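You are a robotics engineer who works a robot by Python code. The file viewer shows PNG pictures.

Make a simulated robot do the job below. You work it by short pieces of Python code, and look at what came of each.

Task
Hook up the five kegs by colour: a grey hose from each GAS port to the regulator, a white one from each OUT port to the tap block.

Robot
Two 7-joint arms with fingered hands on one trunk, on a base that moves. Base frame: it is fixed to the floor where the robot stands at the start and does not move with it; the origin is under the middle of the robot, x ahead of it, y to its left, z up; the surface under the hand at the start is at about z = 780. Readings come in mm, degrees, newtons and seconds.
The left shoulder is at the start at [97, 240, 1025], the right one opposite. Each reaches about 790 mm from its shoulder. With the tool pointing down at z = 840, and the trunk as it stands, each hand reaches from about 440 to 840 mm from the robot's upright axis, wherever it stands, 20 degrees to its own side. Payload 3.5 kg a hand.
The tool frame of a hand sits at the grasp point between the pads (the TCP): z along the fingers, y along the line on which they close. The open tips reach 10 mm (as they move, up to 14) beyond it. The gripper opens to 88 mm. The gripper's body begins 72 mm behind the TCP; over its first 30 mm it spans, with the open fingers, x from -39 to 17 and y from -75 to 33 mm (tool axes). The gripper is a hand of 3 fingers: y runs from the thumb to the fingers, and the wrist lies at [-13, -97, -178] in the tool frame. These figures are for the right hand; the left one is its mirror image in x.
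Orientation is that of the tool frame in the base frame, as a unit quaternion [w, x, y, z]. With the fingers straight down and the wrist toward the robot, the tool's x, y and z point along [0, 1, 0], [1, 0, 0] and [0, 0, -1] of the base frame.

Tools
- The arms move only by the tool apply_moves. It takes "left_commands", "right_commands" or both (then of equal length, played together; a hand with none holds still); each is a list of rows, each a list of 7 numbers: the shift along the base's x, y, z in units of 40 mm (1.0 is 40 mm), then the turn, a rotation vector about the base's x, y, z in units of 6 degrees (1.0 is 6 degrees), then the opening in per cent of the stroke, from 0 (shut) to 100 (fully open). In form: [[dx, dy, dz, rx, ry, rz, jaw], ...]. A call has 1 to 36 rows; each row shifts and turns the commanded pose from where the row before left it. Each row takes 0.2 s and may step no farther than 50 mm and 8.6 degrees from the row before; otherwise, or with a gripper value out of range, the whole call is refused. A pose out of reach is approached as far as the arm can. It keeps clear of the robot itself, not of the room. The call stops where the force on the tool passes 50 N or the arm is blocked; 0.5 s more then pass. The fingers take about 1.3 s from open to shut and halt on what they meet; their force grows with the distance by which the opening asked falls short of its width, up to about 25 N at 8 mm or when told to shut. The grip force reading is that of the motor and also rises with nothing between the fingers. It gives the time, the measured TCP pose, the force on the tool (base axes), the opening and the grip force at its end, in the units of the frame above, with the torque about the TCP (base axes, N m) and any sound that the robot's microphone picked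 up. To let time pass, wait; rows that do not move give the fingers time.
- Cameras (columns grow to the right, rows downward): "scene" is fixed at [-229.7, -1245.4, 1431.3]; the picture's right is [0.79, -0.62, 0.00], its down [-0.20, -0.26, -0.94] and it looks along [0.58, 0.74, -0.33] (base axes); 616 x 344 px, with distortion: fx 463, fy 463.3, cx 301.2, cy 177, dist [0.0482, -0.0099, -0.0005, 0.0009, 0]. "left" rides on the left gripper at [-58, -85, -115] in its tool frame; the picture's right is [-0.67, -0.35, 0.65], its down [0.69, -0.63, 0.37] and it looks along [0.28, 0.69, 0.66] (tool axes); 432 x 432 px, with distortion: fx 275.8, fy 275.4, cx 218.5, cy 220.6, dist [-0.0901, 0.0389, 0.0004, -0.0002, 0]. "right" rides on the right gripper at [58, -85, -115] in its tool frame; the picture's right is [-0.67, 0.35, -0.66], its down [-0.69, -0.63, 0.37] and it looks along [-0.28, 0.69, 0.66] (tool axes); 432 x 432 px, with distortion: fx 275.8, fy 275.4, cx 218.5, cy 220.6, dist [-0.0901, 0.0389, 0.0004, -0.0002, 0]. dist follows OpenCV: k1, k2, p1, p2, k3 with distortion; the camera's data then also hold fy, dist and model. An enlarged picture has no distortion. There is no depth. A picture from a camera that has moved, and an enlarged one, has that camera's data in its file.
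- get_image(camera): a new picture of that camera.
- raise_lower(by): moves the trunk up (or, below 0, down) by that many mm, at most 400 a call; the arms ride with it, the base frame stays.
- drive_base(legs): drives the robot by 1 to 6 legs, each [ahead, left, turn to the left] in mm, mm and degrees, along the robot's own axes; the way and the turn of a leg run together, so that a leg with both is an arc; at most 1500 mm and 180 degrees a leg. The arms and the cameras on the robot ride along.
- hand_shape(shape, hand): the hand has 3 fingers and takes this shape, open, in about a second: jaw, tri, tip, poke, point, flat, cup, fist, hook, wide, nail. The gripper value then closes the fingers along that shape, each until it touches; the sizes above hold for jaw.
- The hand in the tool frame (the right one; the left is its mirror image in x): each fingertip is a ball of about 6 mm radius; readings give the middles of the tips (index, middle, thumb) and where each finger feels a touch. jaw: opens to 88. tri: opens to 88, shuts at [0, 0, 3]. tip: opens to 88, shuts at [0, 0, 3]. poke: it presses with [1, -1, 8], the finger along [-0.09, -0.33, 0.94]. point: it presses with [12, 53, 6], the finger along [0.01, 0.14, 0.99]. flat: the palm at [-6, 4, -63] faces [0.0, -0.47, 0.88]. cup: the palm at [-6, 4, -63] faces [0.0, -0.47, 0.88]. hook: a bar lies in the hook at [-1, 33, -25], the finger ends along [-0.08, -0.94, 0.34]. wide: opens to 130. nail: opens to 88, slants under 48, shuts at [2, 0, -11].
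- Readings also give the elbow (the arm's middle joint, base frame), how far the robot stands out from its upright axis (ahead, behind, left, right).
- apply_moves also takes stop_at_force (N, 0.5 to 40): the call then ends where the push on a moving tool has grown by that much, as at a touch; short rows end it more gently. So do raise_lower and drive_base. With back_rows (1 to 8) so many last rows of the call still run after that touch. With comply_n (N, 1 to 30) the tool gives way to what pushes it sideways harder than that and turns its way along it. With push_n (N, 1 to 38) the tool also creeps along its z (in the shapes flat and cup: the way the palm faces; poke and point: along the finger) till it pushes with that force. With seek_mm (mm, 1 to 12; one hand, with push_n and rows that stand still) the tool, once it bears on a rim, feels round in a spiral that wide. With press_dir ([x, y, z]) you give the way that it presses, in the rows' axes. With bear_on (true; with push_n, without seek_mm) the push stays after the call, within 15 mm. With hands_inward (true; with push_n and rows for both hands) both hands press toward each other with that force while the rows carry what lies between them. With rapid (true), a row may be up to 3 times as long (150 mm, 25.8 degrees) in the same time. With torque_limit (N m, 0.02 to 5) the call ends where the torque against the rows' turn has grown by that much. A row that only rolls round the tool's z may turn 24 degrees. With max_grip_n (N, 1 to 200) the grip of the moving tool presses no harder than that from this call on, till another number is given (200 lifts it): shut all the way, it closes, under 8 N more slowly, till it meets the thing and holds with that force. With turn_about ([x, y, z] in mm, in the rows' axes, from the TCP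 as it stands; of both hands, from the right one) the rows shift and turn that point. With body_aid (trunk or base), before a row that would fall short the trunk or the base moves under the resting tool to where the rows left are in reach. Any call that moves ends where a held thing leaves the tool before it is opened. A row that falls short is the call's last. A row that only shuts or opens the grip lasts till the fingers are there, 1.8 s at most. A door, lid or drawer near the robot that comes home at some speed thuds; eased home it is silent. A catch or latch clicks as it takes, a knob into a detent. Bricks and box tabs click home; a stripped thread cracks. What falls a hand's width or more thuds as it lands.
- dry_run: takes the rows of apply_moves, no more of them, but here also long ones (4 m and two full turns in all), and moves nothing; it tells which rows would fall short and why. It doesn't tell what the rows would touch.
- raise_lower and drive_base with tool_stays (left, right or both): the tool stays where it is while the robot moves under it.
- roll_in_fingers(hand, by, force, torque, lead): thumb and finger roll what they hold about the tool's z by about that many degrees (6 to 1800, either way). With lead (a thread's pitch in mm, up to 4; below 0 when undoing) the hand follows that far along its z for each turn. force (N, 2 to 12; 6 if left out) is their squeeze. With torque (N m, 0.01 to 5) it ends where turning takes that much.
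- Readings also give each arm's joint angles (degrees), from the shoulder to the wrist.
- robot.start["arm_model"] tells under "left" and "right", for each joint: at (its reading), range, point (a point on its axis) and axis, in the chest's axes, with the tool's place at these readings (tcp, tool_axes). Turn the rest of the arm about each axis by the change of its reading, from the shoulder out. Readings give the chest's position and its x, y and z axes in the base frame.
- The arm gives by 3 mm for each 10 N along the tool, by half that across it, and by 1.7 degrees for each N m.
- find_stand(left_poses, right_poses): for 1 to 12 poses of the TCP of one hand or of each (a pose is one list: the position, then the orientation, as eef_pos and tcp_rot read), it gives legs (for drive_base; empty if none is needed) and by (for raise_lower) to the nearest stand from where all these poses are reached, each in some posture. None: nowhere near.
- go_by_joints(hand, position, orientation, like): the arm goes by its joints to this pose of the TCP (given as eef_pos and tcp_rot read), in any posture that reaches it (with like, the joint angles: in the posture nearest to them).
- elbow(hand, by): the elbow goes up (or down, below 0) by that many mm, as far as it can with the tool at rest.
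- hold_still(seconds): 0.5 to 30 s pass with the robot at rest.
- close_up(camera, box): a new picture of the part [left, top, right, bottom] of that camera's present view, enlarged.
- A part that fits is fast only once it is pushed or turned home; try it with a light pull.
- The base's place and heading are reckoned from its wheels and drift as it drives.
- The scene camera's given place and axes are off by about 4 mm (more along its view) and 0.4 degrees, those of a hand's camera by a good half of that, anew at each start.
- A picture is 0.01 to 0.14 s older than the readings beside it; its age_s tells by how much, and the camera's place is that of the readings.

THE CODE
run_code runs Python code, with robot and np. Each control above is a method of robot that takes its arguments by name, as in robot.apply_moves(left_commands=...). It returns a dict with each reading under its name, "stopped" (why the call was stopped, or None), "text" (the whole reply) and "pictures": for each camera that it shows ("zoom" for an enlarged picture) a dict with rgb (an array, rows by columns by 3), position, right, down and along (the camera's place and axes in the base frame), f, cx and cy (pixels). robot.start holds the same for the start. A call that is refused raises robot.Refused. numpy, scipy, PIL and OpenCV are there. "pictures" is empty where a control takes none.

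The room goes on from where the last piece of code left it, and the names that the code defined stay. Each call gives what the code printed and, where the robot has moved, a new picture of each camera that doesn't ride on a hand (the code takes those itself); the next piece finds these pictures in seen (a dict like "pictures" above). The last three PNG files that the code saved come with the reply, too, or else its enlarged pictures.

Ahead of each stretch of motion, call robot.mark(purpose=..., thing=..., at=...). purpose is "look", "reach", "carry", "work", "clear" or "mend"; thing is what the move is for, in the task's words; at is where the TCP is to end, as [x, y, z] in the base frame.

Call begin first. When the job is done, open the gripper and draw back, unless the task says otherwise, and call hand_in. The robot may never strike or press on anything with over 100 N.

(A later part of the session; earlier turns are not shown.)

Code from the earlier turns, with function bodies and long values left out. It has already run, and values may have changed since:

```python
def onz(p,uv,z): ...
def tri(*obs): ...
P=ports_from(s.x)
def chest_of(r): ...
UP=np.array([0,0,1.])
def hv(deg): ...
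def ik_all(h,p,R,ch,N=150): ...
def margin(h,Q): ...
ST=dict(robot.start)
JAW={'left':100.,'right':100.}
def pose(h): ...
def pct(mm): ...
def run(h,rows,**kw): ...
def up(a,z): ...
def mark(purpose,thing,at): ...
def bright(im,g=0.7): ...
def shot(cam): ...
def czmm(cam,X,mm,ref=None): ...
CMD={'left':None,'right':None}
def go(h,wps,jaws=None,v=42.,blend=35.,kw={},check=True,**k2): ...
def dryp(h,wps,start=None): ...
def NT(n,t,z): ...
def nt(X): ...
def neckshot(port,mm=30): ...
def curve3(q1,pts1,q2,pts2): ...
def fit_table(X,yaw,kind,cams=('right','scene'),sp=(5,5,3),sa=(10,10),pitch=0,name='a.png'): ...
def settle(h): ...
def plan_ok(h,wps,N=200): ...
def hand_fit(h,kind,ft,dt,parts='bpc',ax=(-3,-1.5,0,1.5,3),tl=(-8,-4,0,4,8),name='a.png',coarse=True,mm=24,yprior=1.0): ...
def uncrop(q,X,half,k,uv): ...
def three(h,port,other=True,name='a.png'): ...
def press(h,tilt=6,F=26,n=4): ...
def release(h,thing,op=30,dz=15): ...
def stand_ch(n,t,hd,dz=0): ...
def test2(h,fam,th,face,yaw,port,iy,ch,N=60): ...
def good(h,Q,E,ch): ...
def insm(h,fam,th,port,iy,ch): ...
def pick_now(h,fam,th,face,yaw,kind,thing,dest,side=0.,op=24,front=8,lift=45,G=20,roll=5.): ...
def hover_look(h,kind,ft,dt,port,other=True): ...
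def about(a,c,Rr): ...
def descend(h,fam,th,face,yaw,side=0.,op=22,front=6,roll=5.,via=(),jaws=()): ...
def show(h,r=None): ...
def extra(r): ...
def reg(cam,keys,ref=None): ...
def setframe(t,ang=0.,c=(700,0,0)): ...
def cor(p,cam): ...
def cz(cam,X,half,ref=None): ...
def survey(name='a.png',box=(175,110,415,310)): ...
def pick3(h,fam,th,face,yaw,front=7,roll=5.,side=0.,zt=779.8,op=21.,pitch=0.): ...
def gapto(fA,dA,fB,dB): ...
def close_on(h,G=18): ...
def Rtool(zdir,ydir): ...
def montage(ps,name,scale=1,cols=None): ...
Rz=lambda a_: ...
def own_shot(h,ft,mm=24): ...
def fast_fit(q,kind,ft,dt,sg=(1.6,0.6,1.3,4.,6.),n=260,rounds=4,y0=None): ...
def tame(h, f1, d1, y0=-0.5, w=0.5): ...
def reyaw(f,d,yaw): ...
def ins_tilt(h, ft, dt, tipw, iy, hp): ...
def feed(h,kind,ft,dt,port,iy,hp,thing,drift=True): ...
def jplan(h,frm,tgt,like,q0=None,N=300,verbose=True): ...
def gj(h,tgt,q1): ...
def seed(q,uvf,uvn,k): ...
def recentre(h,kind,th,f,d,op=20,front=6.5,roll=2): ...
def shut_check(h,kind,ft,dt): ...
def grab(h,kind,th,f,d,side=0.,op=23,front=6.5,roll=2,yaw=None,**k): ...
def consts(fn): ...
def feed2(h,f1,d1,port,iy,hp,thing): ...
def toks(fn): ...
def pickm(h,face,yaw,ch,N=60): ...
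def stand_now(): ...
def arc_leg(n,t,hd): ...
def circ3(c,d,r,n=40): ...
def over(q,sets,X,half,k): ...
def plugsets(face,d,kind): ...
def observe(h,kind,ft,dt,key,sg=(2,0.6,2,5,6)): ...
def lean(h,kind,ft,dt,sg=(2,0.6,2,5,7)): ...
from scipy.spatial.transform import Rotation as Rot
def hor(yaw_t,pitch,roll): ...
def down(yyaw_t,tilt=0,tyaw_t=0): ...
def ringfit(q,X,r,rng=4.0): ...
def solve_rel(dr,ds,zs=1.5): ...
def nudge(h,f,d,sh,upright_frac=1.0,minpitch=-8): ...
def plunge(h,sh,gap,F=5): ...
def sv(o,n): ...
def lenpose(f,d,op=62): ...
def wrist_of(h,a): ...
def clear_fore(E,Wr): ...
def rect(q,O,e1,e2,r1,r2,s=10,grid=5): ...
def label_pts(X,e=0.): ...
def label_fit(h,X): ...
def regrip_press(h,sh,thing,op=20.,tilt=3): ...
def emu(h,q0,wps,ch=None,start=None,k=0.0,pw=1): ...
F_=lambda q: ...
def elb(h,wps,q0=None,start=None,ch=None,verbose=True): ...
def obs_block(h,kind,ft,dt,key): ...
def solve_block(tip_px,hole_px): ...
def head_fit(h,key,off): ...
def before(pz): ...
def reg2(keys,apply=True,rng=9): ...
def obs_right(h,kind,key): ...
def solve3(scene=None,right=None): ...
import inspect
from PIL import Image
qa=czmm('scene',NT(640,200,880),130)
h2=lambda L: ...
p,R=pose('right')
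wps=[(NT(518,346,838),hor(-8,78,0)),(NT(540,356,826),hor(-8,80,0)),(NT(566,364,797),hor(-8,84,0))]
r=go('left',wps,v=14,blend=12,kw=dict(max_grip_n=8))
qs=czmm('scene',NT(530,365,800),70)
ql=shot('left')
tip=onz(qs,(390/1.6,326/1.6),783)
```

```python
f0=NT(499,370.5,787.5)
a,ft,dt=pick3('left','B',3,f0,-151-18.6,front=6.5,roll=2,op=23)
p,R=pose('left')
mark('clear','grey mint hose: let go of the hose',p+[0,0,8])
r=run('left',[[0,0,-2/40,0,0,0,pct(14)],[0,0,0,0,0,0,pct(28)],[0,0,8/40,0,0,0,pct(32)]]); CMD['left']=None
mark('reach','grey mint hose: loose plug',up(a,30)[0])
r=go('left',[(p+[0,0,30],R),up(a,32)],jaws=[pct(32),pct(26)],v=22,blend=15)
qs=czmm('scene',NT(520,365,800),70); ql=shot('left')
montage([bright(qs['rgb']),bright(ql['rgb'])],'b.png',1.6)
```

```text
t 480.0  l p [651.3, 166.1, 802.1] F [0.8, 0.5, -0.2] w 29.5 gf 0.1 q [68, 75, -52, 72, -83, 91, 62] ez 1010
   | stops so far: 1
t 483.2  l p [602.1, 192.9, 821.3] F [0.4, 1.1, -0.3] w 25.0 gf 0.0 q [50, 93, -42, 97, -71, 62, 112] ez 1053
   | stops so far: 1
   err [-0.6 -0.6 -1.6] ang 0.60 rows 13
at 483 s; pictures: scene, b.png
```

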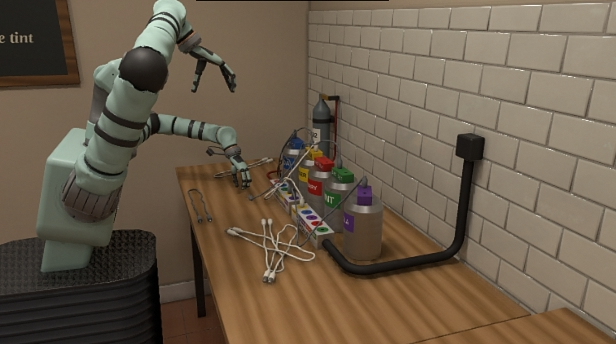

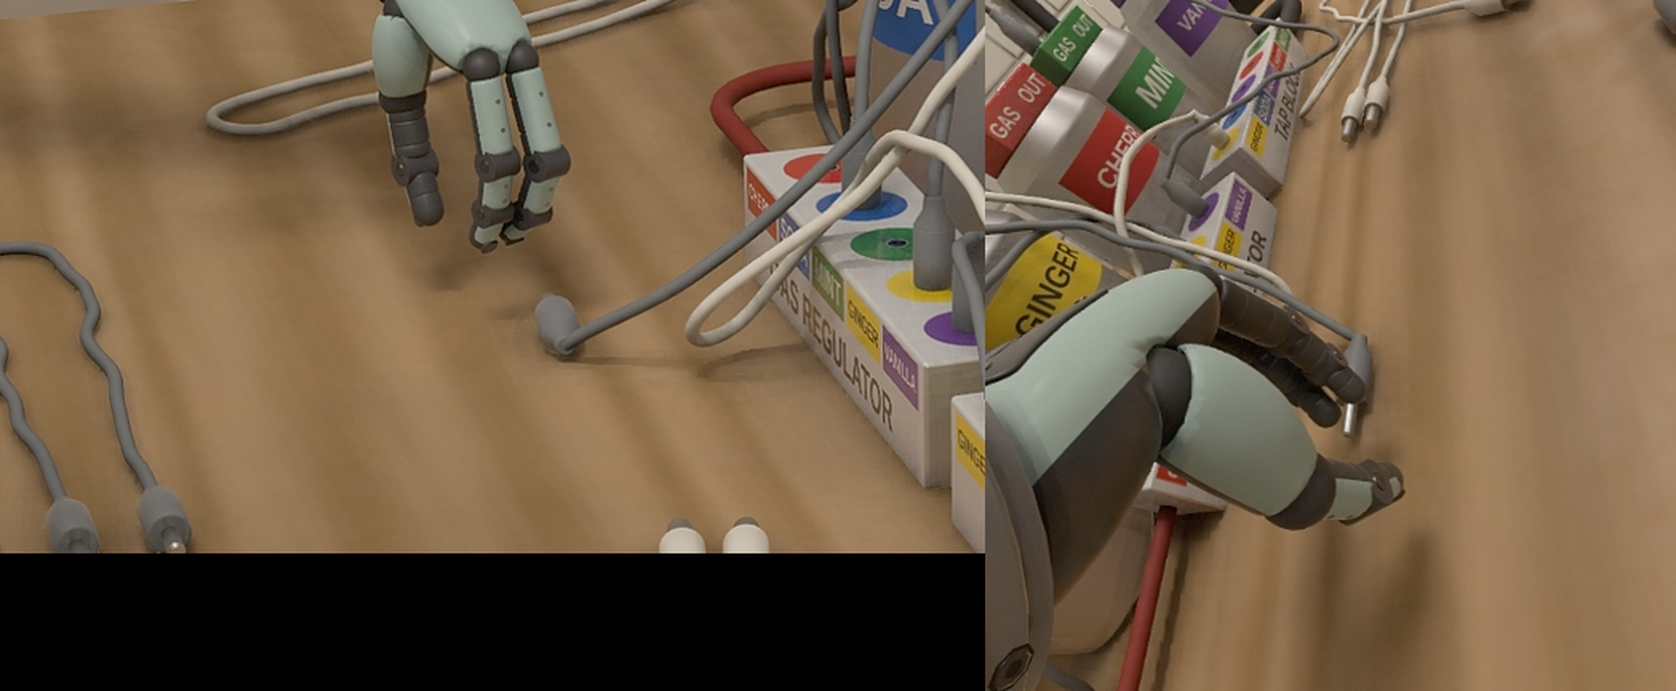

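```python
qa=czmm('scene',NT(610,250,860),130); qb=czmm('right',NT(640,200,880),150); qc=czmm('left',NT(550,290,800),70)
Image.fromarray(bright(qa['rgb'])).resize((qa['rgb'].shape[1]*2,qa['rgb'].shape[0]*2),Image.LANCZOS).save('a.png')
montage([bright(qb['rgb']),bright(qc['rgb'])],'b.png',2)
print(nt(onz(qs,(567/1.6,348/1.6),787.5)), nt(onz(ql,((1361-985.6)/1.6,337/1.6),787.5)), nt(onz(ql,((1349-985.6)/1.6,434/1.6),787.5)))
```

```text
[532.2 306.1 787.5] [533.6 307.2 787.5] [538.9 357.8 787.5]
at 483 s; pictures: a.png, b.png
```

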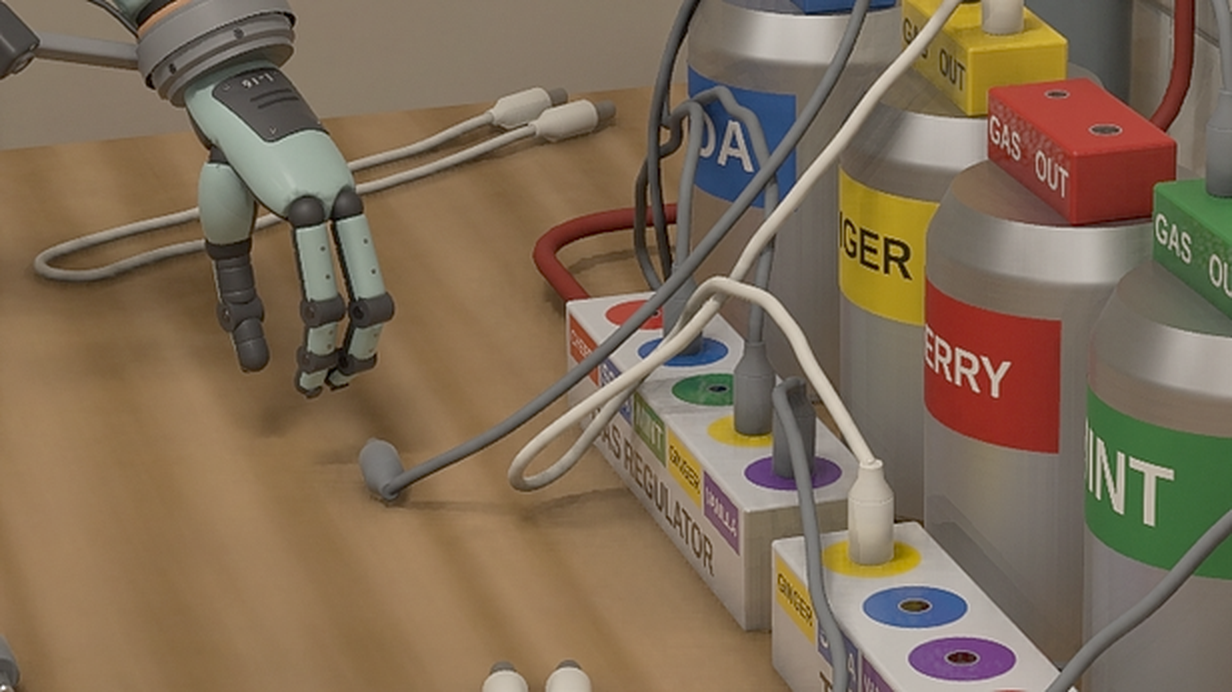

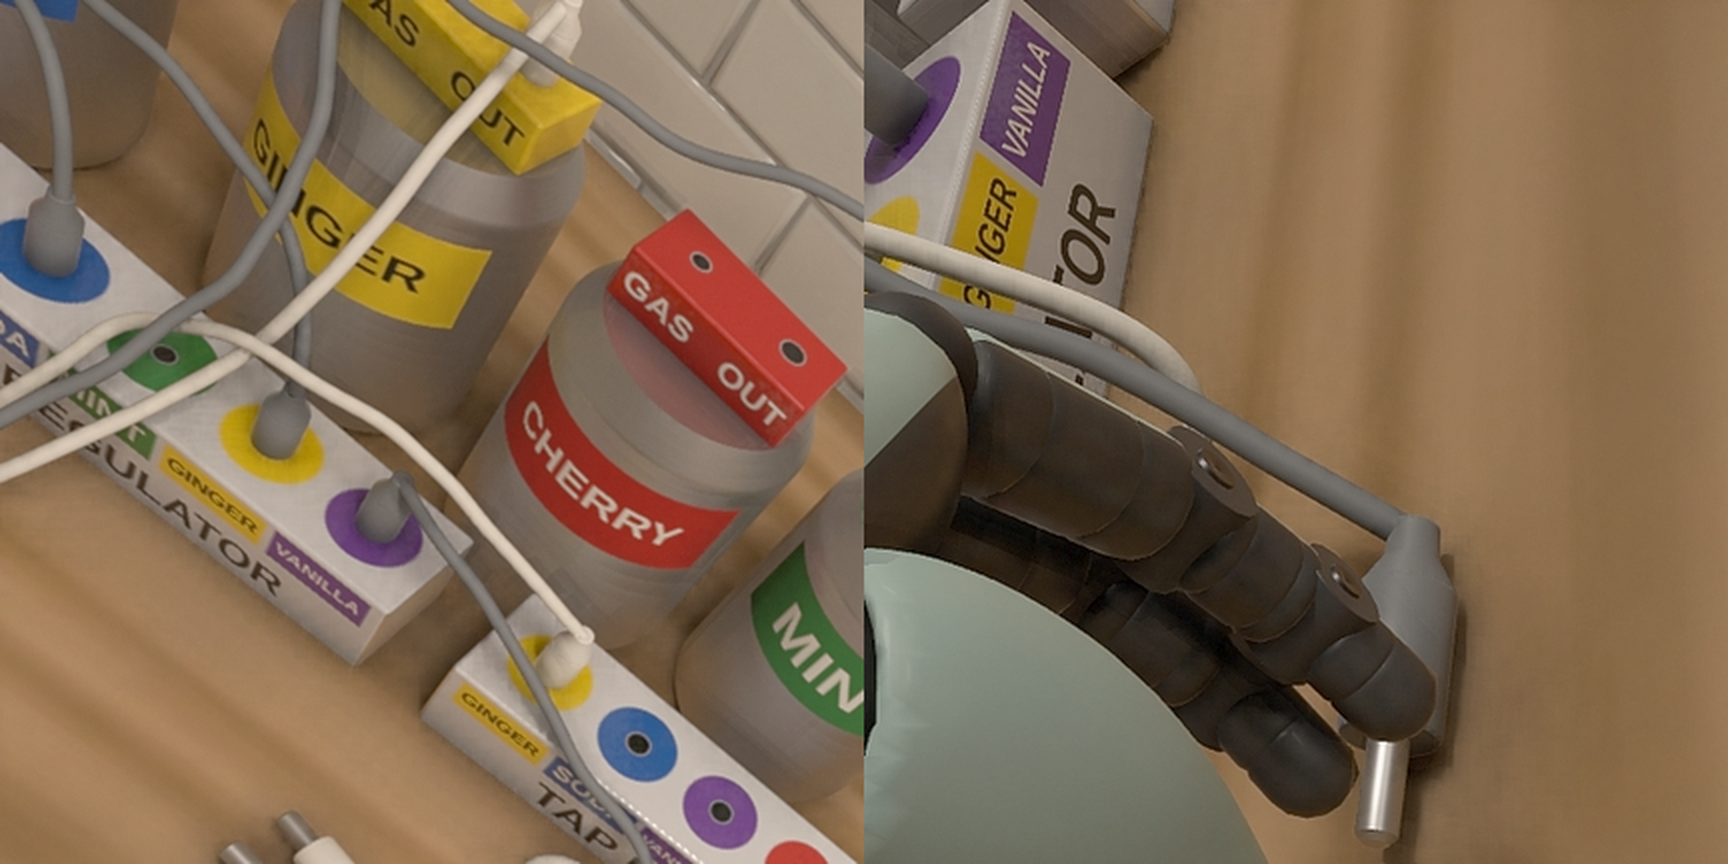

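```python
print(curve3(qb,h2([(62,200),(62,130),(50,60),(25,3)]),qa,h2([(682,290),(690,200),(697,130),(690,105),(668,125)])))
print(curve3(qb,h2([(297,380),(290,260),(230,150),(150,55),(88,3)]),qa,h2([(757,345),(767,250),(765,180),(745,125),(720,92),(695,100)])))
print(curve3(qb,h2([(3,420),(100,372),(200,302),(260,245),(310,150),(330,60),(330,3)]),qa,h2([(392,488),(470,448),(540,402),(610,345),(680,277),(745,200),(800,130),(840,60),(862,3)])))
res=fit_table(NT(537.1,342.2,787.5),83.5-18.6,'G',cams=('left','scene'),sp=(3,3,2),sa=(6,6))
print(res)
```

```text
[[array([654., 311., 865.])], [array([660., 320., 887.])], [array([666., 331., 905.]), array([652., 321., 921.])], [array([670., 345., 913.]), array([670., 344., 914.]), array([664., 340., 920.])]]
[[array([656., 221., 869.])], [array([667., 243., 907.])], [array([671., 274., 926.]), array([650., 262., 950.]), array([649., 262., 950.])], [array([668., 303., 938.])], [array([686., 337., 917.]), array([674., 328., 930.])]]
[[array([588., 271., 834.])], [array([612., 261., 858.])], [array([641., 252., 889.])], [array([660., 250., 911.])], [array([687., 259., 936.])], [array([706., 272., 956.])], [array([715., 283., 966.])]]
plug [617.6 154.2 788.5] nt [536.1 343.2 788.5] yaw 64.1 pitch -4.4 sc 0.35
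(array([617.6, 154.2, 788.5]), array([ 0.4,  0.9, -0.1]), [array([[[ 42,  30,  19],
        [ 43,  33,  22],
        [ 44,  33,  23],
        ...,
        [132,  99,  65],
        [132,  99,  65],
        [130,  98,  64]],

       [[ 42,  31,  20],
        [ 42,  31,  19],
        [ 42,  33,  22],
        ...,
        [132,  98,  65],
        [132,  98,  65],
        [131,  98,  65]],

       [[ 42,  31,  19],
        [ 43,  33,  20],
        [ 43,  33,  22],
        ...,
        [131,  96,  63],
        [132,  98,  65],
        [133, 100,  68]],

       ...,

       [[ 85,  83,  65],
        [ 85,  83,  67],
        [ 85,  82,  67],
        ...,
        [132,  99,  64],
        [132,  98,  63],
        [132,  99,  64]],

       [[ 85,  84,  65],
        [ 86,  84,  67],
        [ 86,  84,  67],
        ...,
        [133, 100,  65],
        [132,  99,  64],
        [132, 100,  65]],

       [[ 86,  84,  65],
        [ 87,  85,  67],
        [ 86,  84,  67],
        ...,
        [133,  99,  65],
        [132,  99,  64],
        [133, 100,  65]]], shape=(432, 432, 3), dtype=uint8), array([[[129,  97,  64],
        [127,  95,  63],
        [127,  94,  63],
        ...,
        [149, 122,  20],
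        [149, 122,  19],
        [153, 124,  20]],

       [[129,  97,  65],
        [127,  95,  63],
        [127,  95,  63],
        ...,
        [149, 121,  19],
        [149, 121,  17],
        [154, 126,  23]],

       [[130,  97,  67],
        [129,  97,  65],
        [127,  95,  62],
        ...,
        [150, 123,  20],
        [151, 123,  19],
        [154, 125,  22]],

       ...,

       [[118,  88,  62],
        [117,  89,  62],
        [117,  89,  61],
        ...,
        [ 68,  48,  29],
        [ 85,  67,  49],
        [124, 108,  94]],

       [[119,  90,  63],
        [117,  89,  61],
        [117,  90,  61],
        ...,
        [ 69,  50,  30],
        [ 83,  65,  47],
        [126, 111,  95]],

       [[121,  92,  65],
        [119,  91,  62],
        [119,  92,  63],
        ...,
        [ 62,  44,  23],
        [ 85,  69,  50],
        [122, 107,  91]]], shape=(346, 616, 3), dtype=uint8)])
at 483 s; pictures: a.png
```

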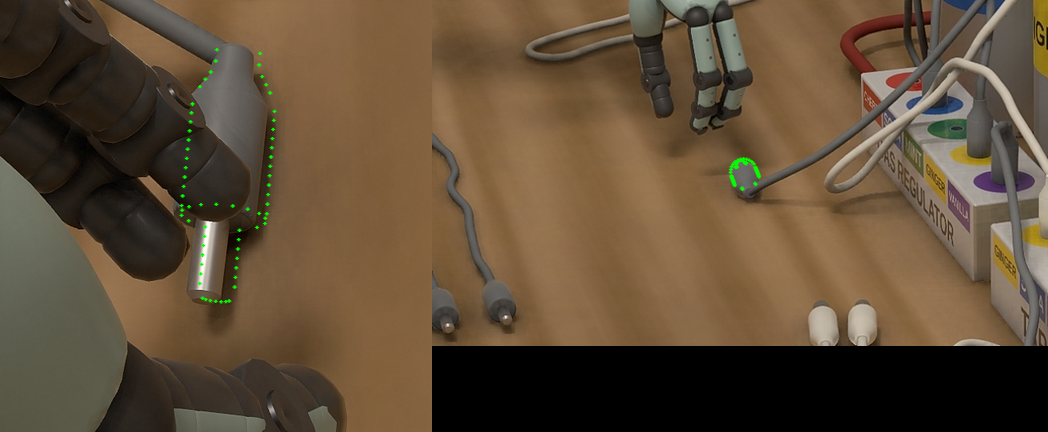

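```python
f0=NT(537.5,342.5,788)
a,ft,dt=pick3('left','B',3,f0,83.5-18.6,front=6.5,roll=2,op=23)
wps=[up(a,26)]
elb('left',wps+[a]); dryp('left',wps+[a])
mark('reach','grey mint hose: loose plug',a[0])
r=go('left',wps,jaws=[pct(24)],v=42)
res=fit_table(f0,83.5-18.6,'G',cams=('left','scene'),sp=(3,3,1.5),sa=(6,8))
```

```text
end [ 103.   53. -106.   58. -106.  133.  -31.] elbow [ 381.  385. 1065.] min clear 185 min ez 1026 err 0.2 margin 26
  end [ 100.   54. -101.   58. -111.  136.  -32.] elbow [ 380.  389. 1058.] min clear 185 min ez 1024 err 0.2 margin 24
  end [ 103.   53. -106.   58. -106.  133.  -31.] elbow [ 381.  385. 1065.] min clear 185 min ez 1026 err 0.2 margin 27
  end [ 101.   54. -102.   58. -110.  136.  -31.] elbow [ 380.  389. 1059.] min clear 185 min ez 1023 err 0.2 margin 24
v 42 17 every row is in reach
left fingertips at the last pose, as now bent (base frame): [[598.0, 156.0, 786.0], [592.0, 143.0, 786.0], [631.0, 135.0, 786.0]]
t 487.5  l p [612.6, 140.2, 816.8] F [0.7, 0.3, -0.4] w 23.4 gf 0.1 q [103, 56, -99, 62, -115, 141, -33] ez 1072
   | stops so far: 1
   err [-0.6 -2.7 -0.1] ang 0.54 rows 19
plug [618.4 155.3 786.3] nt [536.6 344.4 786.3] yaw 64.9 pitch -0.5 sc 0.43
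at 488 s; pictures: scene, a.png
```

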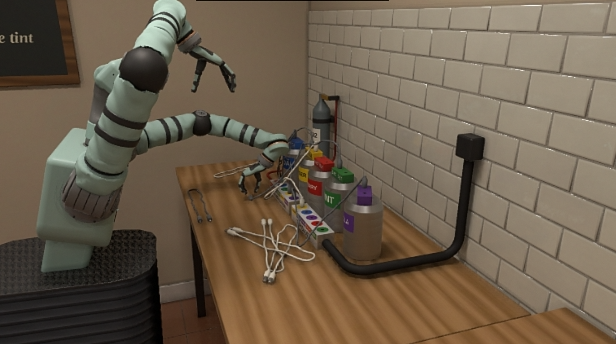

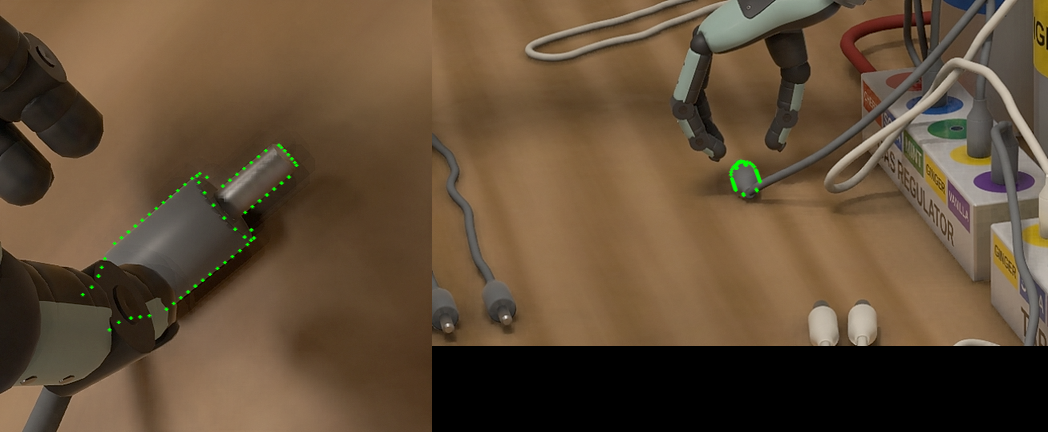

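```python
f,d=res[0].copy(),res[1].copy(); f[2]=787
g=grab('left','G',3,f,d,front=7)
print(g)
```

```text
t 488.5  l p [613.5, 144.6, 791.6] F [0.3, 1.0, 0.5] w 22.0 gf 0.0 q [100, 55, -98, 60, -115, 139, -32] ez 1056
   | stops so far: 1
   err [ 0.8  0.1 -0.8] ang 0.32 rows 2
t 489.1  l p [613.1, 144.7, 790.1] F [1.2, -0.3, 3.4] w 22.2 gf 0.1 q [99, 55, -98, 60, -115, 138, -32] ez 1056
   | left_touch: [-, -, [-2.8, -20.5, 9.8]]
   | stops so far: 1
   above nominal -0.8 xy [0.4 0.2]
t 490.4  l p [612.8, 144.8, 790.1] F [0.4, -0.8, 0.7] w 9.2 gf 6.1 q [99, 55, -98, 60, -115, 138, -32] ez 1056
   | left_touch: [[-4.4, 5.5, 2.5], [10.1, 4.4, 2.8], [0.7, -9.5, 3.1]]
   | stops so far: 1
inhand [-11.7  -1.4   2.9] yaw 0.1 pitch 3.5 z0 2.1 y0 -1.4 sc 0.213 [0.68]
grip ok
(array([-11.5,  -0.9,   3.5]), array([-1. ,  0. ,  0.1]), True)
at 490 s; pictures: scene, a.png
```

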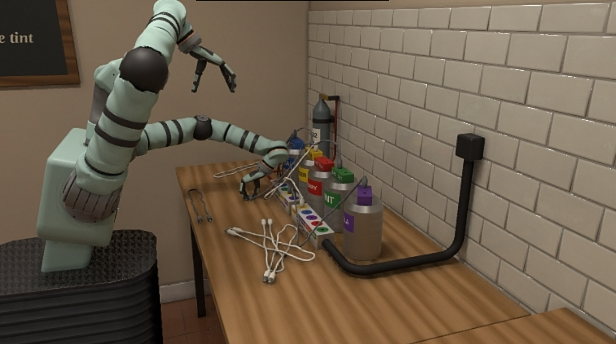

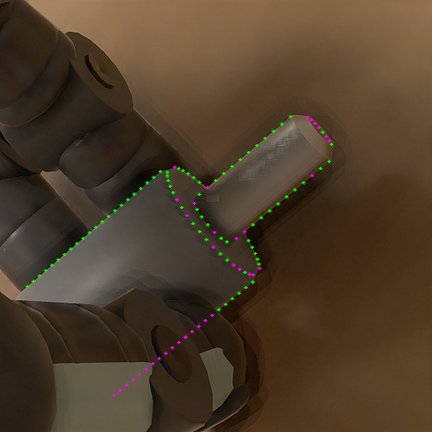

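```python
FT,DT=g[0],g[1]
def horR(yaw_t,pitch,roll=0):
    z=hv(yaw_t-18.6)*np.cos(np.radians(pitch))-UP*np.sin(np.radians(pitch)); y=hv(yaw_t-18.6+90)
    R=np.c_[np.cross(y,z),y,z]
    return Rot.from_rotvec(z*np.radians(roll)).as_matrix()@R
p,R=pose('left')
ins=ins_tilt('left',FT,DT,P['Rmint']+[0,0,9],-20,7.5)
wl=[(p+[0,0,14],R),(NT(530,365,825),hor(-45,78,0)),(NT(555,385,845),hor(-8,45,0))]
elb('left',wl+[(NT(600,310,872),hor(-3,20,0)),ins[0]])
wr=[(NT(480,130,1050),horR(-45,80)),(NT(580,255,880),horR(0,72)),(NT(598,270,802),horR(0,72)),(NT(595,135,812),horR(10,72))]
elb('right',wr); dryp('right',wr)
for w in wr: print(nt(w[0]+w[1]@[58,-85,-115]).round(), nt(w[0]+w[1]@[-13,-97,-178]).round())
```

```text
end [ 45.  71. -38. 101. -34.  -1.  21.] elbow [244. 523. 943.] min clear 124 min ez 943 err 0.2 margin 25
  end [ 45.  71. -38. 101. -39.  -1.  26.] elbow [244. 523. 943.] min clear 124 min ez 943 err 0.2 margin 24
  end [ 45.  71. -38. 101. -27.  -1.  14.] elbow [243. 523. 942.] min clear 124 min ez 942 err 0.2 margin 24
  end [ 45.  71. -38. 101. -34.  -1.  21.] elbow [244. 523. 943.] min clear 124 min ez 943 err 0.2 margin 24
  end [ 113.  -21. -145.    4. -162.  -66.  -61.] elbow [293.   1. 994.] min clear 196 min ez 994 err 158.6 margin 2
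  end [ 113.  -21. -145.    4. -162.  -66.  -62.] elbow [293.   1. 994.] min clear 196 min ez 994 err 192.4 margin 2
  end [ 113.  -21. -145.    4. -162.  -66.  -60.] elbow [293.   1. 995.] min clear 196 min ez 995 err 308.6 margin 2
  end [ 113.  -21. -145.    4. -162.  -66.  -60.] elbow [293.   1. 995.] min clear 196 min ez 995 err 354.1 margin 2
v 42 18 right hand would fall short: row 10, 11, 12, 13, 16, 17, 18 (row 10: joint 7 at its end (1 is at the shoulder); short by 38.0 mm and 8.0 degrees; another posture of the arm reaches the last pose; with body_aid the robot looks for a place from which the rows are in reach)
right fingertips at the last pose, as now bent (base frame): [[609.0, -13.0, 810.0], [622.0, -14.0, 814.0], [598.0, -112.0, 813.
[ 365.  124. 1153.] [ 399.   74. 1228.]
[489. 170. 971.] [ 537.  158. 1053.]
[507. 185. 893.] [555. 173. 975.]
[520.  36. 903.] [570.  32. 985.]
at 490 s; pictures: scene
```

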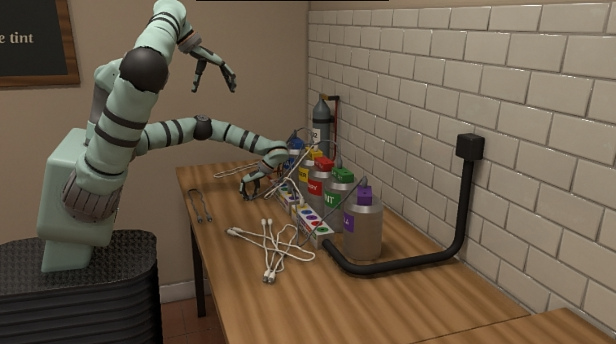

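```python
import types
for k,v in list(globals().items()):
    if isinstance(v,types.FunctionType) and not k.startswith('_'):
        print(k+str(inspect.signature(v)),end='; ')
print()
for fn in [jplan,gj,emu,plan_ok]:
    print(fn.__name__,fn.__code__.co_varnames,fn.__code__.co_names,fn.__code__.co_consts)
```

```text
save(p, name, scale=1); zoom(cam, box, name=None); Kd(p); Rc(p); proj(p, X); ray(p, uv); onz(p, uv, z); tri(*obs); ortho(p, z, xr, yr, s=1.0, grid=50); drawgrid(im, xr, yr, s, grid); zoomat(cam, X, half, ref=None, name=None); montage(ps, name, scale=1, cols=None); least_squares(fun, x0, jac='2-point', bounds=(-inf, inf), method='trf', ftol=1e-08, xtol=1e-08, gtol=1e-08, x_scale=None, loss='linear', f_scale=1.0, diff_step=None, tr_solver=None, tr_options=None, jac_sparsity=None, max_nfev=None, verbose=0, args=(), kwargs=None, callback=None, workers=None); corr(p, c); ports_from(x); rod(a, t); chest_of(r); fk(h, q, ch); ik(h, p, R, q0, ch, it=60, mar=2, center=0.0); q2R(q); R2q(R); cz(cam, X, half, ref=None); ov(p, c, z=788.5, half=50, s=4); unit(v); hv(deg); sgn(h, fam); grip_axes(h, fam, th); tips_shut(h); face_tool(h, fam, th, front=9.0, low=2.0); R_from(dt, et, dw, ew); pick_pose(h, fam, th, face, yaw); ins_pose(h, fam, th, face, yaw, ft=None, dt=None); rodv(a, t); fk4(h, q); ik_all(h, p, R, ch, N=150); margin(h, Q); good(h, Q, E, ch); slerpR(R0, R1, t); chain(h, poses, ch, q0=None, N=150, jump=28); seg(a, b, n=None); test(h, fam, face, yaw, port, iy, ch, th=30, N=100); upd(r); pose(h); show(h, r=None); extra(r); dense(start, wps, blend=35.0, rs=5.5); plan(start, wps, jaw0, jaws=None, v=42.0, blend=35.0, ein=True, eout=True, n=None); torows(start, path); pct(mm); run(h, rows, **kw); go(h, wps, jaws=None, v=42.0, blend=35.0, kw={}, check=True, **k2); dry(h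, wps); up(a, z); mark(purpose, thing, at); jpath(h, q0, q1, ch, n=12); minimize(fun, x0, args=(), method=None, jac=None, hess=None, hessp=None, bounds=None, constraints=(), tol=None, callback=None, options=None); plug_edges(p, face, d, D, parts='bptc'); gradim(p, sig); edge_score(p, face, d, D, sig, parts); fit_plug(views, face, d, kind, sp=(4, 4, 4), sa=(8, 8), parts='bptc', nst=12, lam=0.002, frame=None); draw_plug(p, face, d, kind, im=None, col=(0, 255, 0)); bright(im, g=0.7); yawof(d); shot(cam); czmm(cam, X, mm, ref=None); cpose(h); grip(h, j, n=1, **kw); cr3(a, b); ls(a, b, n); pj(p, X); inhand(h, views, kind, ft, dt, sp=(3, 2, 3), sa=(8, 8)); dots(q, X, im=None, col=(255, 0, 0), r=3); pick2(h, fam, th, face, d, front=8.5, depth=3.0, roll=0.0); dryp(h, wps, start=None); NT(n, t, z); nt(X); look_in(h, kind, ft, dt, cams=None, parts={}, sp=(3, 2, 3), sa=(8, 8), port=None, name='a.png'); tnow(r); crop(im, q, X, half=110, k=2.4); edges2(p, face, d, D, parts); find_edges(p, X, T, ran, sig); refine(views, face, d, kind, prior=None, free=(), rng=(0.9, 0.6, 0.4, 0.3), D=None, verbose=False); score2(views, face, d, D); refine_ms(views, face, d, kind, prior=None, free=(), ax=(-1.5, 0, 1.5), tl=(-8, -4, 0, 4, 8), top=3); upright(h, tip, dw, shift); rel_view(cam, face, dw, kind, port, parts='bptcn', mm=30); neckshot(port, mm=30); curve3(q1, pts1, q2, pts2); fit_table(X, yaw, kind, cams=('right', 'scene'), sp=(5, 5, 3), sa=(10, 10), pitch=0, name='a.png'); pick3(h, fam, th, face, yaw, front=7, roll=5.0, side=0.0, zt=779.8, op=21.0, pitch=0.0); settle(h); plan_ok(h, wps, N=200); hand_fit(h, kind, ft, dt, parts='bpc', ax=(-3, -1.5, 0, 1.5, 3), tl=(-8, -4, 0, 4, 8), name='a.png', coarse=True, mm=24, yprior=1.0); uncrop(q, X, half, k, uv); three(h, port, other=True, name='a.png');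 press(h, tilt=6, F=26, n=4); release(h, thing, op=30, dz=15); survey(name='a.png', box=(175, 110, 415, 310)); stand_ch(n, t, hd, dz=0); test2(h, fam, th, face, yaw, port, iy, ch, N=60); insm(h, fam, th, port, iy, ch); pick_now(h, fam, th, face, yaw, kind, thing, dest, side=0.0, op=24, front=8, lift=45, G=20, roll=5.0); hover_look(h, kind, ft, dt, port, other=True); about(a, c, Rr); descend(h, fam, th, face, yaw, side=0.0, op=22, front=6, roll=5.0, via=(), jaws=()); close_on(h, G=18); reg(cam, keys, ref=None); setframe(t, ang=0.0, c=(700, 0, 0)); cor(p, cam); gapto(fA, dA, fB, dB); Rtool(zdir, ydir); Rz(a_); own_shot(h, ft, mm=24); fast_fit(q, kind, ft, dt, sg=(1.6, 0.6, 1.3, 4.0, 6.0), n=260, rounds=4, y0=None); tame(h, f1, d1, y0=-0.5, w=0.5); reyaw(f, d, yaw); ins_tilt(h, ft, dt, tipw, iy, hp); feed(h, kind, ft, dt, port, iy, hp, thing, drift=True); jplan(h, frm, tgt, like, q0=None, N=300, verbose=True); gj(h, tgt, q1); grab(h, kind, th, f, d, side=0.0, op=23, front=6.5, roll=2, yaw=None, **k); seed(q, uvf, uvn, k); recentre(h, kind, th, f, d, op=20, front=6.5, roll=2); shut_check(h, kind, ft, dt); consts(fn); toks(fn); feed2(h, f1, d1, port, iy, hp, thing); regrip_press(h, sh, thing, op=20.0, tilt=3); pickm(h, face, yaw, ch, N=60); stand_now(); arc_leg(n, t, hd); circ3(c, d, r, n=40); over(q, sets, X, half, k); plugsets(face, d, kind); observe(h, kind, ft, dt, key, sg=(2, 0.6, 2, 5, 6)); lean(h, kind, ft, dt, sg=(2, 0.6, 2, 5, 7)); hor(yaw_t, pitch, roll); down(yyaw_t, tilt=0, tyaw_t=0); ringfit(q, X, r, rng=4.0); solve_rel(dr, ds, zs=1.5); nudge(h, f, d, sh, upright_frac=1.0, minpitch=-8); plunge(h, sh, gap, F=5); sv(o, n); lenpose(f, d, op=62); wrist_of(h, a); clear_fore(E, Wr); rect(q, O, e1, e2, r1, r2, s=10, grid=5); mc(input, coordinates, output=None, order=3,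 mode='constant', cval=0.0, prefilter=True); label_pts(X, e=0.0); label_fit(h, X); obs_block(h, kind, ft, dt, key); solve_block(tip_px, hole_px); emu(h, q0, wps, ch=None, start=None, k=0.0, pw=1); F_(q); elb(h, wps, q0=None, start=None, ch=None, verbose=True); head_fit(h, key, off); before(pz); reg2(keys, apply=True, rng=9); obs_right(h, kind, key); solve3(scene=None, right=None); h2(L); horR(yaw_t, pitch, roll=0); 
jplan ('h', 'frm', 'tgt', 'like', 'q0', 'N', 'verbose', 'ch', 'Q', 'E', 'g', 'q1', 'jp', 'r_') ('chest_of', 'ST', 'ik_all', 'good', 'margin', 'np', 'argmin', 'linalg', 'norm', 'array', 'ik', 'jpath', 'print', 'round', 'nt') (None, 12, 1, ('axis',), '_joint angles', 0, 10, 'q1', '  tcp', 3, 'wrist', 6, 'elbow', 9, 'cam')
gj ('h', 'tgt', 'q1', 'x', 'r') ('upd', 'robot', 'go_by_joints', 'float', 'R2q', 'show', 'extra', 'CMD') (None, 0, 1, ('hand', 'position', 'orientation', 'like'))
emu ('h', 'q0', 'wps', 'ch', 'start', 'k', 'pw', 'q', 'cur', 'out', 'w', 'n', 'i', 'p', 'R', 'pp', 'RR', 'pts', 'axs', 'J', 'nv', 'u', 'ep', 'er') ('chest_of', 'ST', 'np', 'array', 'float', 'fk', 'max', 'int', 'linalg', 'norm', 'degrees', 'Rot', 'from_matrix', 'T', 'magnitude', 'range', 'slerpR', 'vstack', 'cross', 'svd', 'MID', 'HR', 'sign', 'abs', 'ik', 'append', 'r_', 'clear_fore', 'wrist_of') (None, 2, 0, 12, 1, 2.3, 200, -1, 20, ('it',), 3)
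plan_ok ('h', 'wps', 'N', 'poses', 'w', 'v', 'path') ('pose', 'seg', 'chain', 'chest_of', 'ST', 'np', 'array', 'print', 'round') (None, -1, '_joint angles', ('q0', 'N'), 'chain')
at 490 s; pictures: none, as the robot has not moved
```

```python
ch=chest_of(ST)
q0r=np.array(ST['right_joint angles'])
def sols(h,a,N=120,top=4,q0=None):
    o=ik_all(h,a[0],a[1],ch,N=N); Q,E=o[0],o[1]
    if len(Q)==0: print('   none'); return
    g=good(h,Q,E,ch); Q=Q[g];E=E[g]
    if len(Q)==0: print('   none good'); return
    m=margin(h,Q); idx=np.argsort(-m); out=[]
    for i in idx:
        if all(np.abs(Q[i]-Q[j]).max()>50 for j in out): out.append(i)
        if len(out)>=top: break
    for i in out: print('   ',Q[i].round(),'m %.0f'%m[i],'elbow',nt(E[i]).round(),'dq',np.abs(Q[i]-q0).max().round() if q0 is not None else '')
for yw,pt in [(0,72),(25,60),(-30,80),(-60,90)]:
    print(yw,pt); sols('right',(NT(598,270,802),horR(yw,pt)),q0=q0r)
    sols('right',(NT(595,135,812),horR(yw,pt)),q0=q0r)
```

```text
0 72
   none
    [108.  20. -91.  59. -77.  43. 120.] m 43 elbow [ 371. -176. 1048.] dq 268.0
    [105.  20. -86.  59. 120. -46. -35.] m 43 elbow [ 371. -179. 1037.] dq 226.0
    [  88.   12.  -48.   58. -129.   72.  113.] m 35 elbow [ 355. -168.  950.] dq 260.0
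    [ 83.   7. -35.  58.  82. -80. -28.] m 30 elbow [ 344. -151.  926.] dq 200.0
25 60
   none
    [104.  22. -88.  57. -61.  46.  76.] m 45 elbow [ 371. -188. 1033.] dq 223.0
    [ 94.  19. -65.  57. 119. -60. -68.] m 42 elbow [ 365. -191.  982.] dq 225.0
    [  87.   15.  -50.   56. -111.   70.   78.] m 38 elbow [ 356. -181.  950.] dq 225.0
    [ 120.   17. -122.   56.   -4.   38.   49.] m 25 elbow [ 364. -150. 1096.] dq 197.0
-30 80
   none
    [109.  19. -90.  63.  98. -46.  17.] m 42 elbow [ 370. -170. 1052.] dq 204.0
    [ 83.   6. -39.  62.  68. -82.  12.] m 29 elbow [ 343. -147.  925.] dq 201.0
    [  88.   11.  -51.   63. -147.   74.  154.] m 17 elbow [ 355. -163.  951.] dq 301.0
    [ 127.   13. -124.   63.  -55.   23.  166.] m 6 elbow [ 354. -122. 1123.] dq 313.0
-60 90
   none
    [109.  18. -90.  65.  87. -56.  62.] m 41 elbow [ 370. -163. 1052.] dq 209.0
    [ 123.   15. -113.   65.  -97.   38. -139.] m 33 elbow [ 359. -133. 1108.] dq 81.0
    [ 82.   3. -37.  64.  56. -89.  49.] m 26 elbow [ 337. -136.  917.] dq 208.0
    [ 75. -14.  -8.  63. 154.  96. 155.] m 9 elbow [295. -73. 884.] dq 302.0
at 490 s; pictures: none, as the robot has not moved
```

```python
def Rzy(zy,pitch,roll):  # fingers' yaw (table), pitch down, roll about z from 'y to the left'
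    return horR(zy,pitch,roll)
out=[]
for zy in (20,40,60,80):
  for pt in (30,45,60):
    for rl in (-45,0,45,90):
        a=(NT(598,270,805),Rzy(zy,pt,rl))
        o=ik_all('right',a[0],a[1],ch,N=40); Q,E=o[0],o[1]
        if len(Q)==0: continue
        gd=good('right',Q,E,ch); Q=Q[gd];E=E[gd]
        if len(Q)==0: continue
        m=margin('right',Q); i=np.argmax(m)
        w=a[0]+a[1]@[-13,-97,-178]; c=a[0]+a[1]@[58,-85,-115]
        print(zy,pt,rl,'m %.0f'%m[i],Q[i].round(),'wrist',nt(w).round(),'cam',nt(c).round(),'y',np.r_[nt(a[1][:,1])[:2]-nt(np.zeros(3))[:2],a[1][2,1]].round(2),'ez',E[i][2].round())
```

```text
20 30 -45 m 15 [ 109.   -8.  -88.   30.  118.  -45. -105.] wrist [510. 175. 961.] cam [548. 144. 879.] y [-0.6  0.5 -0.6] ez 1014.0
20 30 0 m 27 [102.   4. -92.  53.  57.  -8. -29.] wrist [492. 128. 905.] cam [506. 146. 812.] y [-0.3  0.9  0. ] ez 994.0
20 30 45 m 25 [ 92.   2. -89.  57. -31. -36.  98.] wrist [452. 134. 843.] cam [463. 201. 775.] y [0.1 0.8 0.6] ez 943.0
20 30 90 m 12 [ 88. -11. -89.  44. -17. -69. 138.] wrist [412. 188. 810.] cam [445. 276. 789.] y [0.5 0.2 0.9] ez 917.0
20 45 0 m 22 [106.  -1. -90.  39. 128. -25. -80.] wrist [522. 139. 940.] cam [512. 148. 845.] y [-0.3  0.9  0. ] ez 1007.0
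20 45 45 m 27 [ 99.   4. -89.  57.   2. -27.  75.] wrist [467. 139. 889.] cam [461. 200. 815.] y [0.2 0.8 0.5] ez 977.0
20 45 90 m 16 [ 97.  -7. -91.  52.   9. -65. 126.] wrist [420. 191. 862.] cam [445. 276. 826.] y [0.7 0.2 0.7] ez 959.0
20 60 45 m 24 [105.   1. -90.  49.  55. -22.  34.] wrist [493. 149. 929.] cam [468. 202. 854.] y [0.3 0.9 0.3] ez 1005.0
20 60 90 m 17 [104.  -6. -89.  49.  34. -58. 108.] wrist [440. 199. 911.] cam [455. 280. 862.] y [0.8 0.3 0.5] ez 990.0
40 30 0 m 23 [100.  -0. -88.  32. -25.  36.  18.] wrist [547. 101. 905.] cam [554. 122. 812.] y [-0.6  0.8  0. ] ez 981.0
40 30 45 m 27 [ 93.   4. -90.  47.  63.  24. -27.] wrist [507.  92. 843.] cam [495. 159. 775.] y [-0.2  0.8  0.6] ez 948.0
40 30 90 m 23 [ 89.  -0. -92.  51. 115.  48. -55.] wrist [451. 130. 810.] cam [452. 223. 789.] y [0.4 0.3 0.9] ez 927.0
40 45 45 m 28 [ 98.   5. -89.  46.  18.   9.  35.] wrist [519. 103. 889.] cam [493. 157. 815.] y [-0.1  0.9  0.5] ez 977.0
40 45 90 m 26 [ 96.   3. -91.  58. -11. -39. 125.] wrist [457. 135. 862.] cam [452. 224. 826.] y [0.5 0.5 0.7] ez 963.0
40 60 45 m 22 [104.  -1. -91.  33. -39.  25.  95.] wrist [540. 120. 929.] cam [499. 162. 854.] y [0.  0.9 0.3] ez 999.0
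40 60 90 m 25 [103.   2. -91.  54.  27. -32.  92.] wrist [474. 149. 911.] cam [460. 230. 862.] y [0.7 0.6 0.5] ez 996.0
60 30 90 m 24 [ 91.   1. -94.  39.  69.  38.  -1.] wrist [508.  88. 810.] cam [477. 176. 789.] y [0.2 0.4 0.9] ez 932.0
60 45 90 m 28 [ 96.   5. -91.  47.  82.  15.  -0.] wrist [512.  95. 862.] cam [477. 177. 826.] y [0.3 0.6 0.7] ez 964.0
60 60 90 m 26 [102.   3. -92.  44. 121.  -7. -22.] wrist [523. 114. 911.] cam [482. 185. 862.] y [0.4 0.8 0.5] ez 994.0
at 490 s; pictures: none, as the robot has not moved
```

```python
for (zy,pt,rl,zy2,pt2,rl2) in [(20,60,45,20,60,45),(20,55,45,20,55,50),(20,55,55,20,55,60),(15,60,55,15,60,60)]:
    Rg=horR(zy,pt,rl); G0=(NT(602,274,800),Rg)
    wr=[(G0[0]-Rg[:,2]*90,Rg),G0,(NT(595,135,838),horR(zy2,pt2,rl2))]
    print(zy,pt,rl); o=emu('right',q0r,wr,k=3,pw=3); print(o[::4,:7].round(), o[:,11].max()); dryp('right',wr)
```

```text
20 60 45
[[ 165.   51.  -86.   91. -106.  117. -146.]
 [ 159.   49.  -83.   96. -109.  108. -140.]
 [ 154.   47.  -82.  100. -112.   99. -136.]
 [ 149.   44.  -82.  103. -117.   91. -133.]
 [ 144.   40.  -83.  104. -122.   83. -131.]
 [ 140.   36.  -86.  103. -128.   75. -130.]
 [ 136.   32.  -88.  100. -134.   67. -129.]
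 [ 131.   27.  -91.   96. -139.   58. -129.]
 [ 127.   22.  -93.   89. -143.   49. -130.]
 [ 122.   17.  -95.   80. -145.   38. -132.]
 [ 118.   10.  -98.   68. -144.   28. -135.]
 [ 113.    3. -102.   54. -139.   19. -137.]
 [ 111.    5. -102.   54. -142.   17. -136.]
 [ 110.   16.  -99.   68. -150.   21. -134.]
 [ 109.   26.  -98.   79. -153.   23. -134.]] 0.03498480154447851
v 42 17 every row is in reach
right fingertips at the last pose, as now bent (base frame): [[633.0, -24.0, 853.0], [643.0, -33.0, 858.0], [576.0, -98.0, 821.0]]
20 55 45
[[ 165.   51.  -86.   91. -106.  117. -146.]
 [ 160.   49.  -83.   97. -109.  108. -140.]
 [ 154.   47.  -82.  102. -113.   99. -135.]
 [ 149.   44.  -82.  105. -119.   91. -132.]
 [ 145.   41.  -84.  106. -125.   83. -129.]
 [ 141.   37.  -87.  106. -132.   75. -126.]
 [ 136.   32.  -90.  104. -140.   68. -124.]
 [ 132.   28.  -93.   99. -147.   60. -123.]
 [ 127.   23.  -95.   93. -153.   51. -123.]
 [ 121.   18.  -97.   85. -159.   42. -123.]
 [ 114.   12.  -95.   73. -162.   33. -128.]
 [ 109.    5.  -96.   59. -161.   24. -128.]
 [ 104.    7.  -92.   58. -162.   24. -134.]
 [  88.   14.  -68.   72. -162.   37. -167.]
 [  84.   22.  -64.   82. -162.   41. -170.]] 0.39021056586721703
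v 42 17 every row is in reach
right fingertips at the last pose, as now bent (base frame): [[634.0, -26.0, 857.0], [643.0, -36.0, 862.0], [575.0, -95.0, 816.0]]
20 55 55
[[ 166.   51.  -86.   91. -106.  117. -145.]
 [ 160.   49.  -83.   97. -109.  108. -139.]
 [ 155.   47.  -82.  102. -114.  100. -133.]
 [ 150.   44.  -83.  105. -119.   92. -129.]
 [ 146.   40.  -85.  106. -126.   85. -124.]
 [ 142.   36.  -88.  106. -134.   78. -121.]
 [ 138.   31.  -91.  104. -142.   71. -118.]
 [ 133.   26.  -94.  100. -150.   64. -115.]
 [ 128.   21.  -96.   94. -158.   58. -113.]
 [ 133.   13. -110.   85. -162.   43.  -96.]
 [ 115.   12.  -94.   74. -162.   42. -124.]
 [ 108.    4.  -94.   58. -162.   33. -126.]
 [  96.    7.  -78.   58. -162.   36. -148.]
 [  91.   21.  -71.   75. -162.   46. -156.]
 [  91.   33.  -72.   87. -162.   50. -152.]] 83.81029608434076
v 42 17 right hand would fall short: row 11, 12, 13, 14, 15, 16, 17 (row 11: joint 5 at its end (1 is at the shoulder); short by 6.0 mm and 1.0 degrees; another posture of the arm reaches the last pose; with body_aid the robot looks for a place from which the rows are in reach)
right fingertips at the last pose, as now bent (base frame): [[638.0, -33.0, 860.0], [646.0, -44.0, 864.0], [571.0, -88.0, 813.0]
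15 60 55
[[ 166.   51.  -87.   91. -106.  117. -145.]
 [ 160.   49.  -84.   96. -109.  109. -139.]
 [ 155.   46.  -83.  100. -113.  101. -134.]
 [ 150.   42.  -83.  102. -118.   94. -130.]
 [ 146.   38.  -85.  103. -123.   86. -126.]
 [ 142.   34.  -87.  102. -130.   80. -123.]
 [ 139.   29.  -90.   99. -136.   73. -121.]
 [ 135.   24.  -93.   95. -142.   66. -119.]
 [ 130.   19.  -96.   89. -148.   59. -117.]
 [ 125.   13.  -98.   80. -153.   51. -117.]
 [ 120.    7. -100.   70. -157.   42. -116.]
 [ 114.    1. -102.   57. -157.   35. -116.]
 [ 111.    3. -102.   57. -161.   34. -113.]
 [ 115.   12. -105.   70. -162.   36. -108.]
 [ 102.   27.  -85.   82. -162.   48. -136.]] 45.98378996062922
v 42 17 right hand would fall short: row 12, 13, 17 (row 12: the arm would meet the other arm; short by 31.0 mm and 3.0 degrees; another posture of the arm reaches the last pose; with body_aid the robot looks for a place from which the rows are in reach)
right fingertips at the last pose, as now bent (base frame): [[643.0, -36.0, 858.0], [649.0, -48.0, 861.0], [567.0, -85.0, 817.0]]
at 490 s; pictures: scene
```

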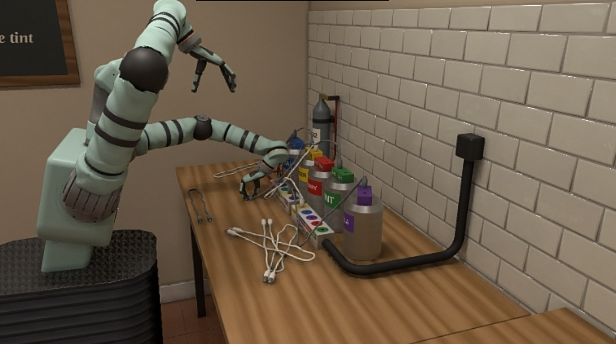

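```python
p,R=pose('left')
wl=[(p+[0,0,14],R),(NT(532,368,826),hor(-45,78,0)),(NT(555,392,846),hor(-8,45,0))]
mark('carry','grey mint hose: plug toward the regulator',wl[-1][0])
r=go('left',wl,v=26,blend=20,kw=dict(max_grip_n=14))
print(r['stopped'])
q=own_shot('left',FT); f1=fast_fit(q,'G',FT,DT)
qa=czmm('scene',NT(610,280,860),130); qb=czmm('right',NT(640,200,880),150)
Image.fromarray(bright(qa['rgb'])).resize((qa['rgb'].shape[1]*2,qa['rgb'].shape[0]*2),Image.LANCZOS).save('a.png')
montage([bright(qb['rgb']),bright(shot('left')['rgb'])],'b.png',2)
```

```text
t 495.5  l p [650.4, 195.9, 844.9] F [-1.1, -0.2, -0.3] w 6.1 gf 14.5 q [40, 99, -38, 99, -40, 42, 39] ez 1070
   | left_touch: [[-3.1, 5.0, 3.7], [9.0, 4.9, 4.2], [-0.3, -10.8, 2.4]]
   | stops so far: 1
   err [-0.6  1.4 -1.1] ang 0.60 rows 24
None
inhand [-8.6  0.5  3. ] yaw 1.7 pitch 3.3 z0 2.5 y0 0.2 sc 0.204 [0.68]
at 496 s; pictures: scene, a.png, b.png
```

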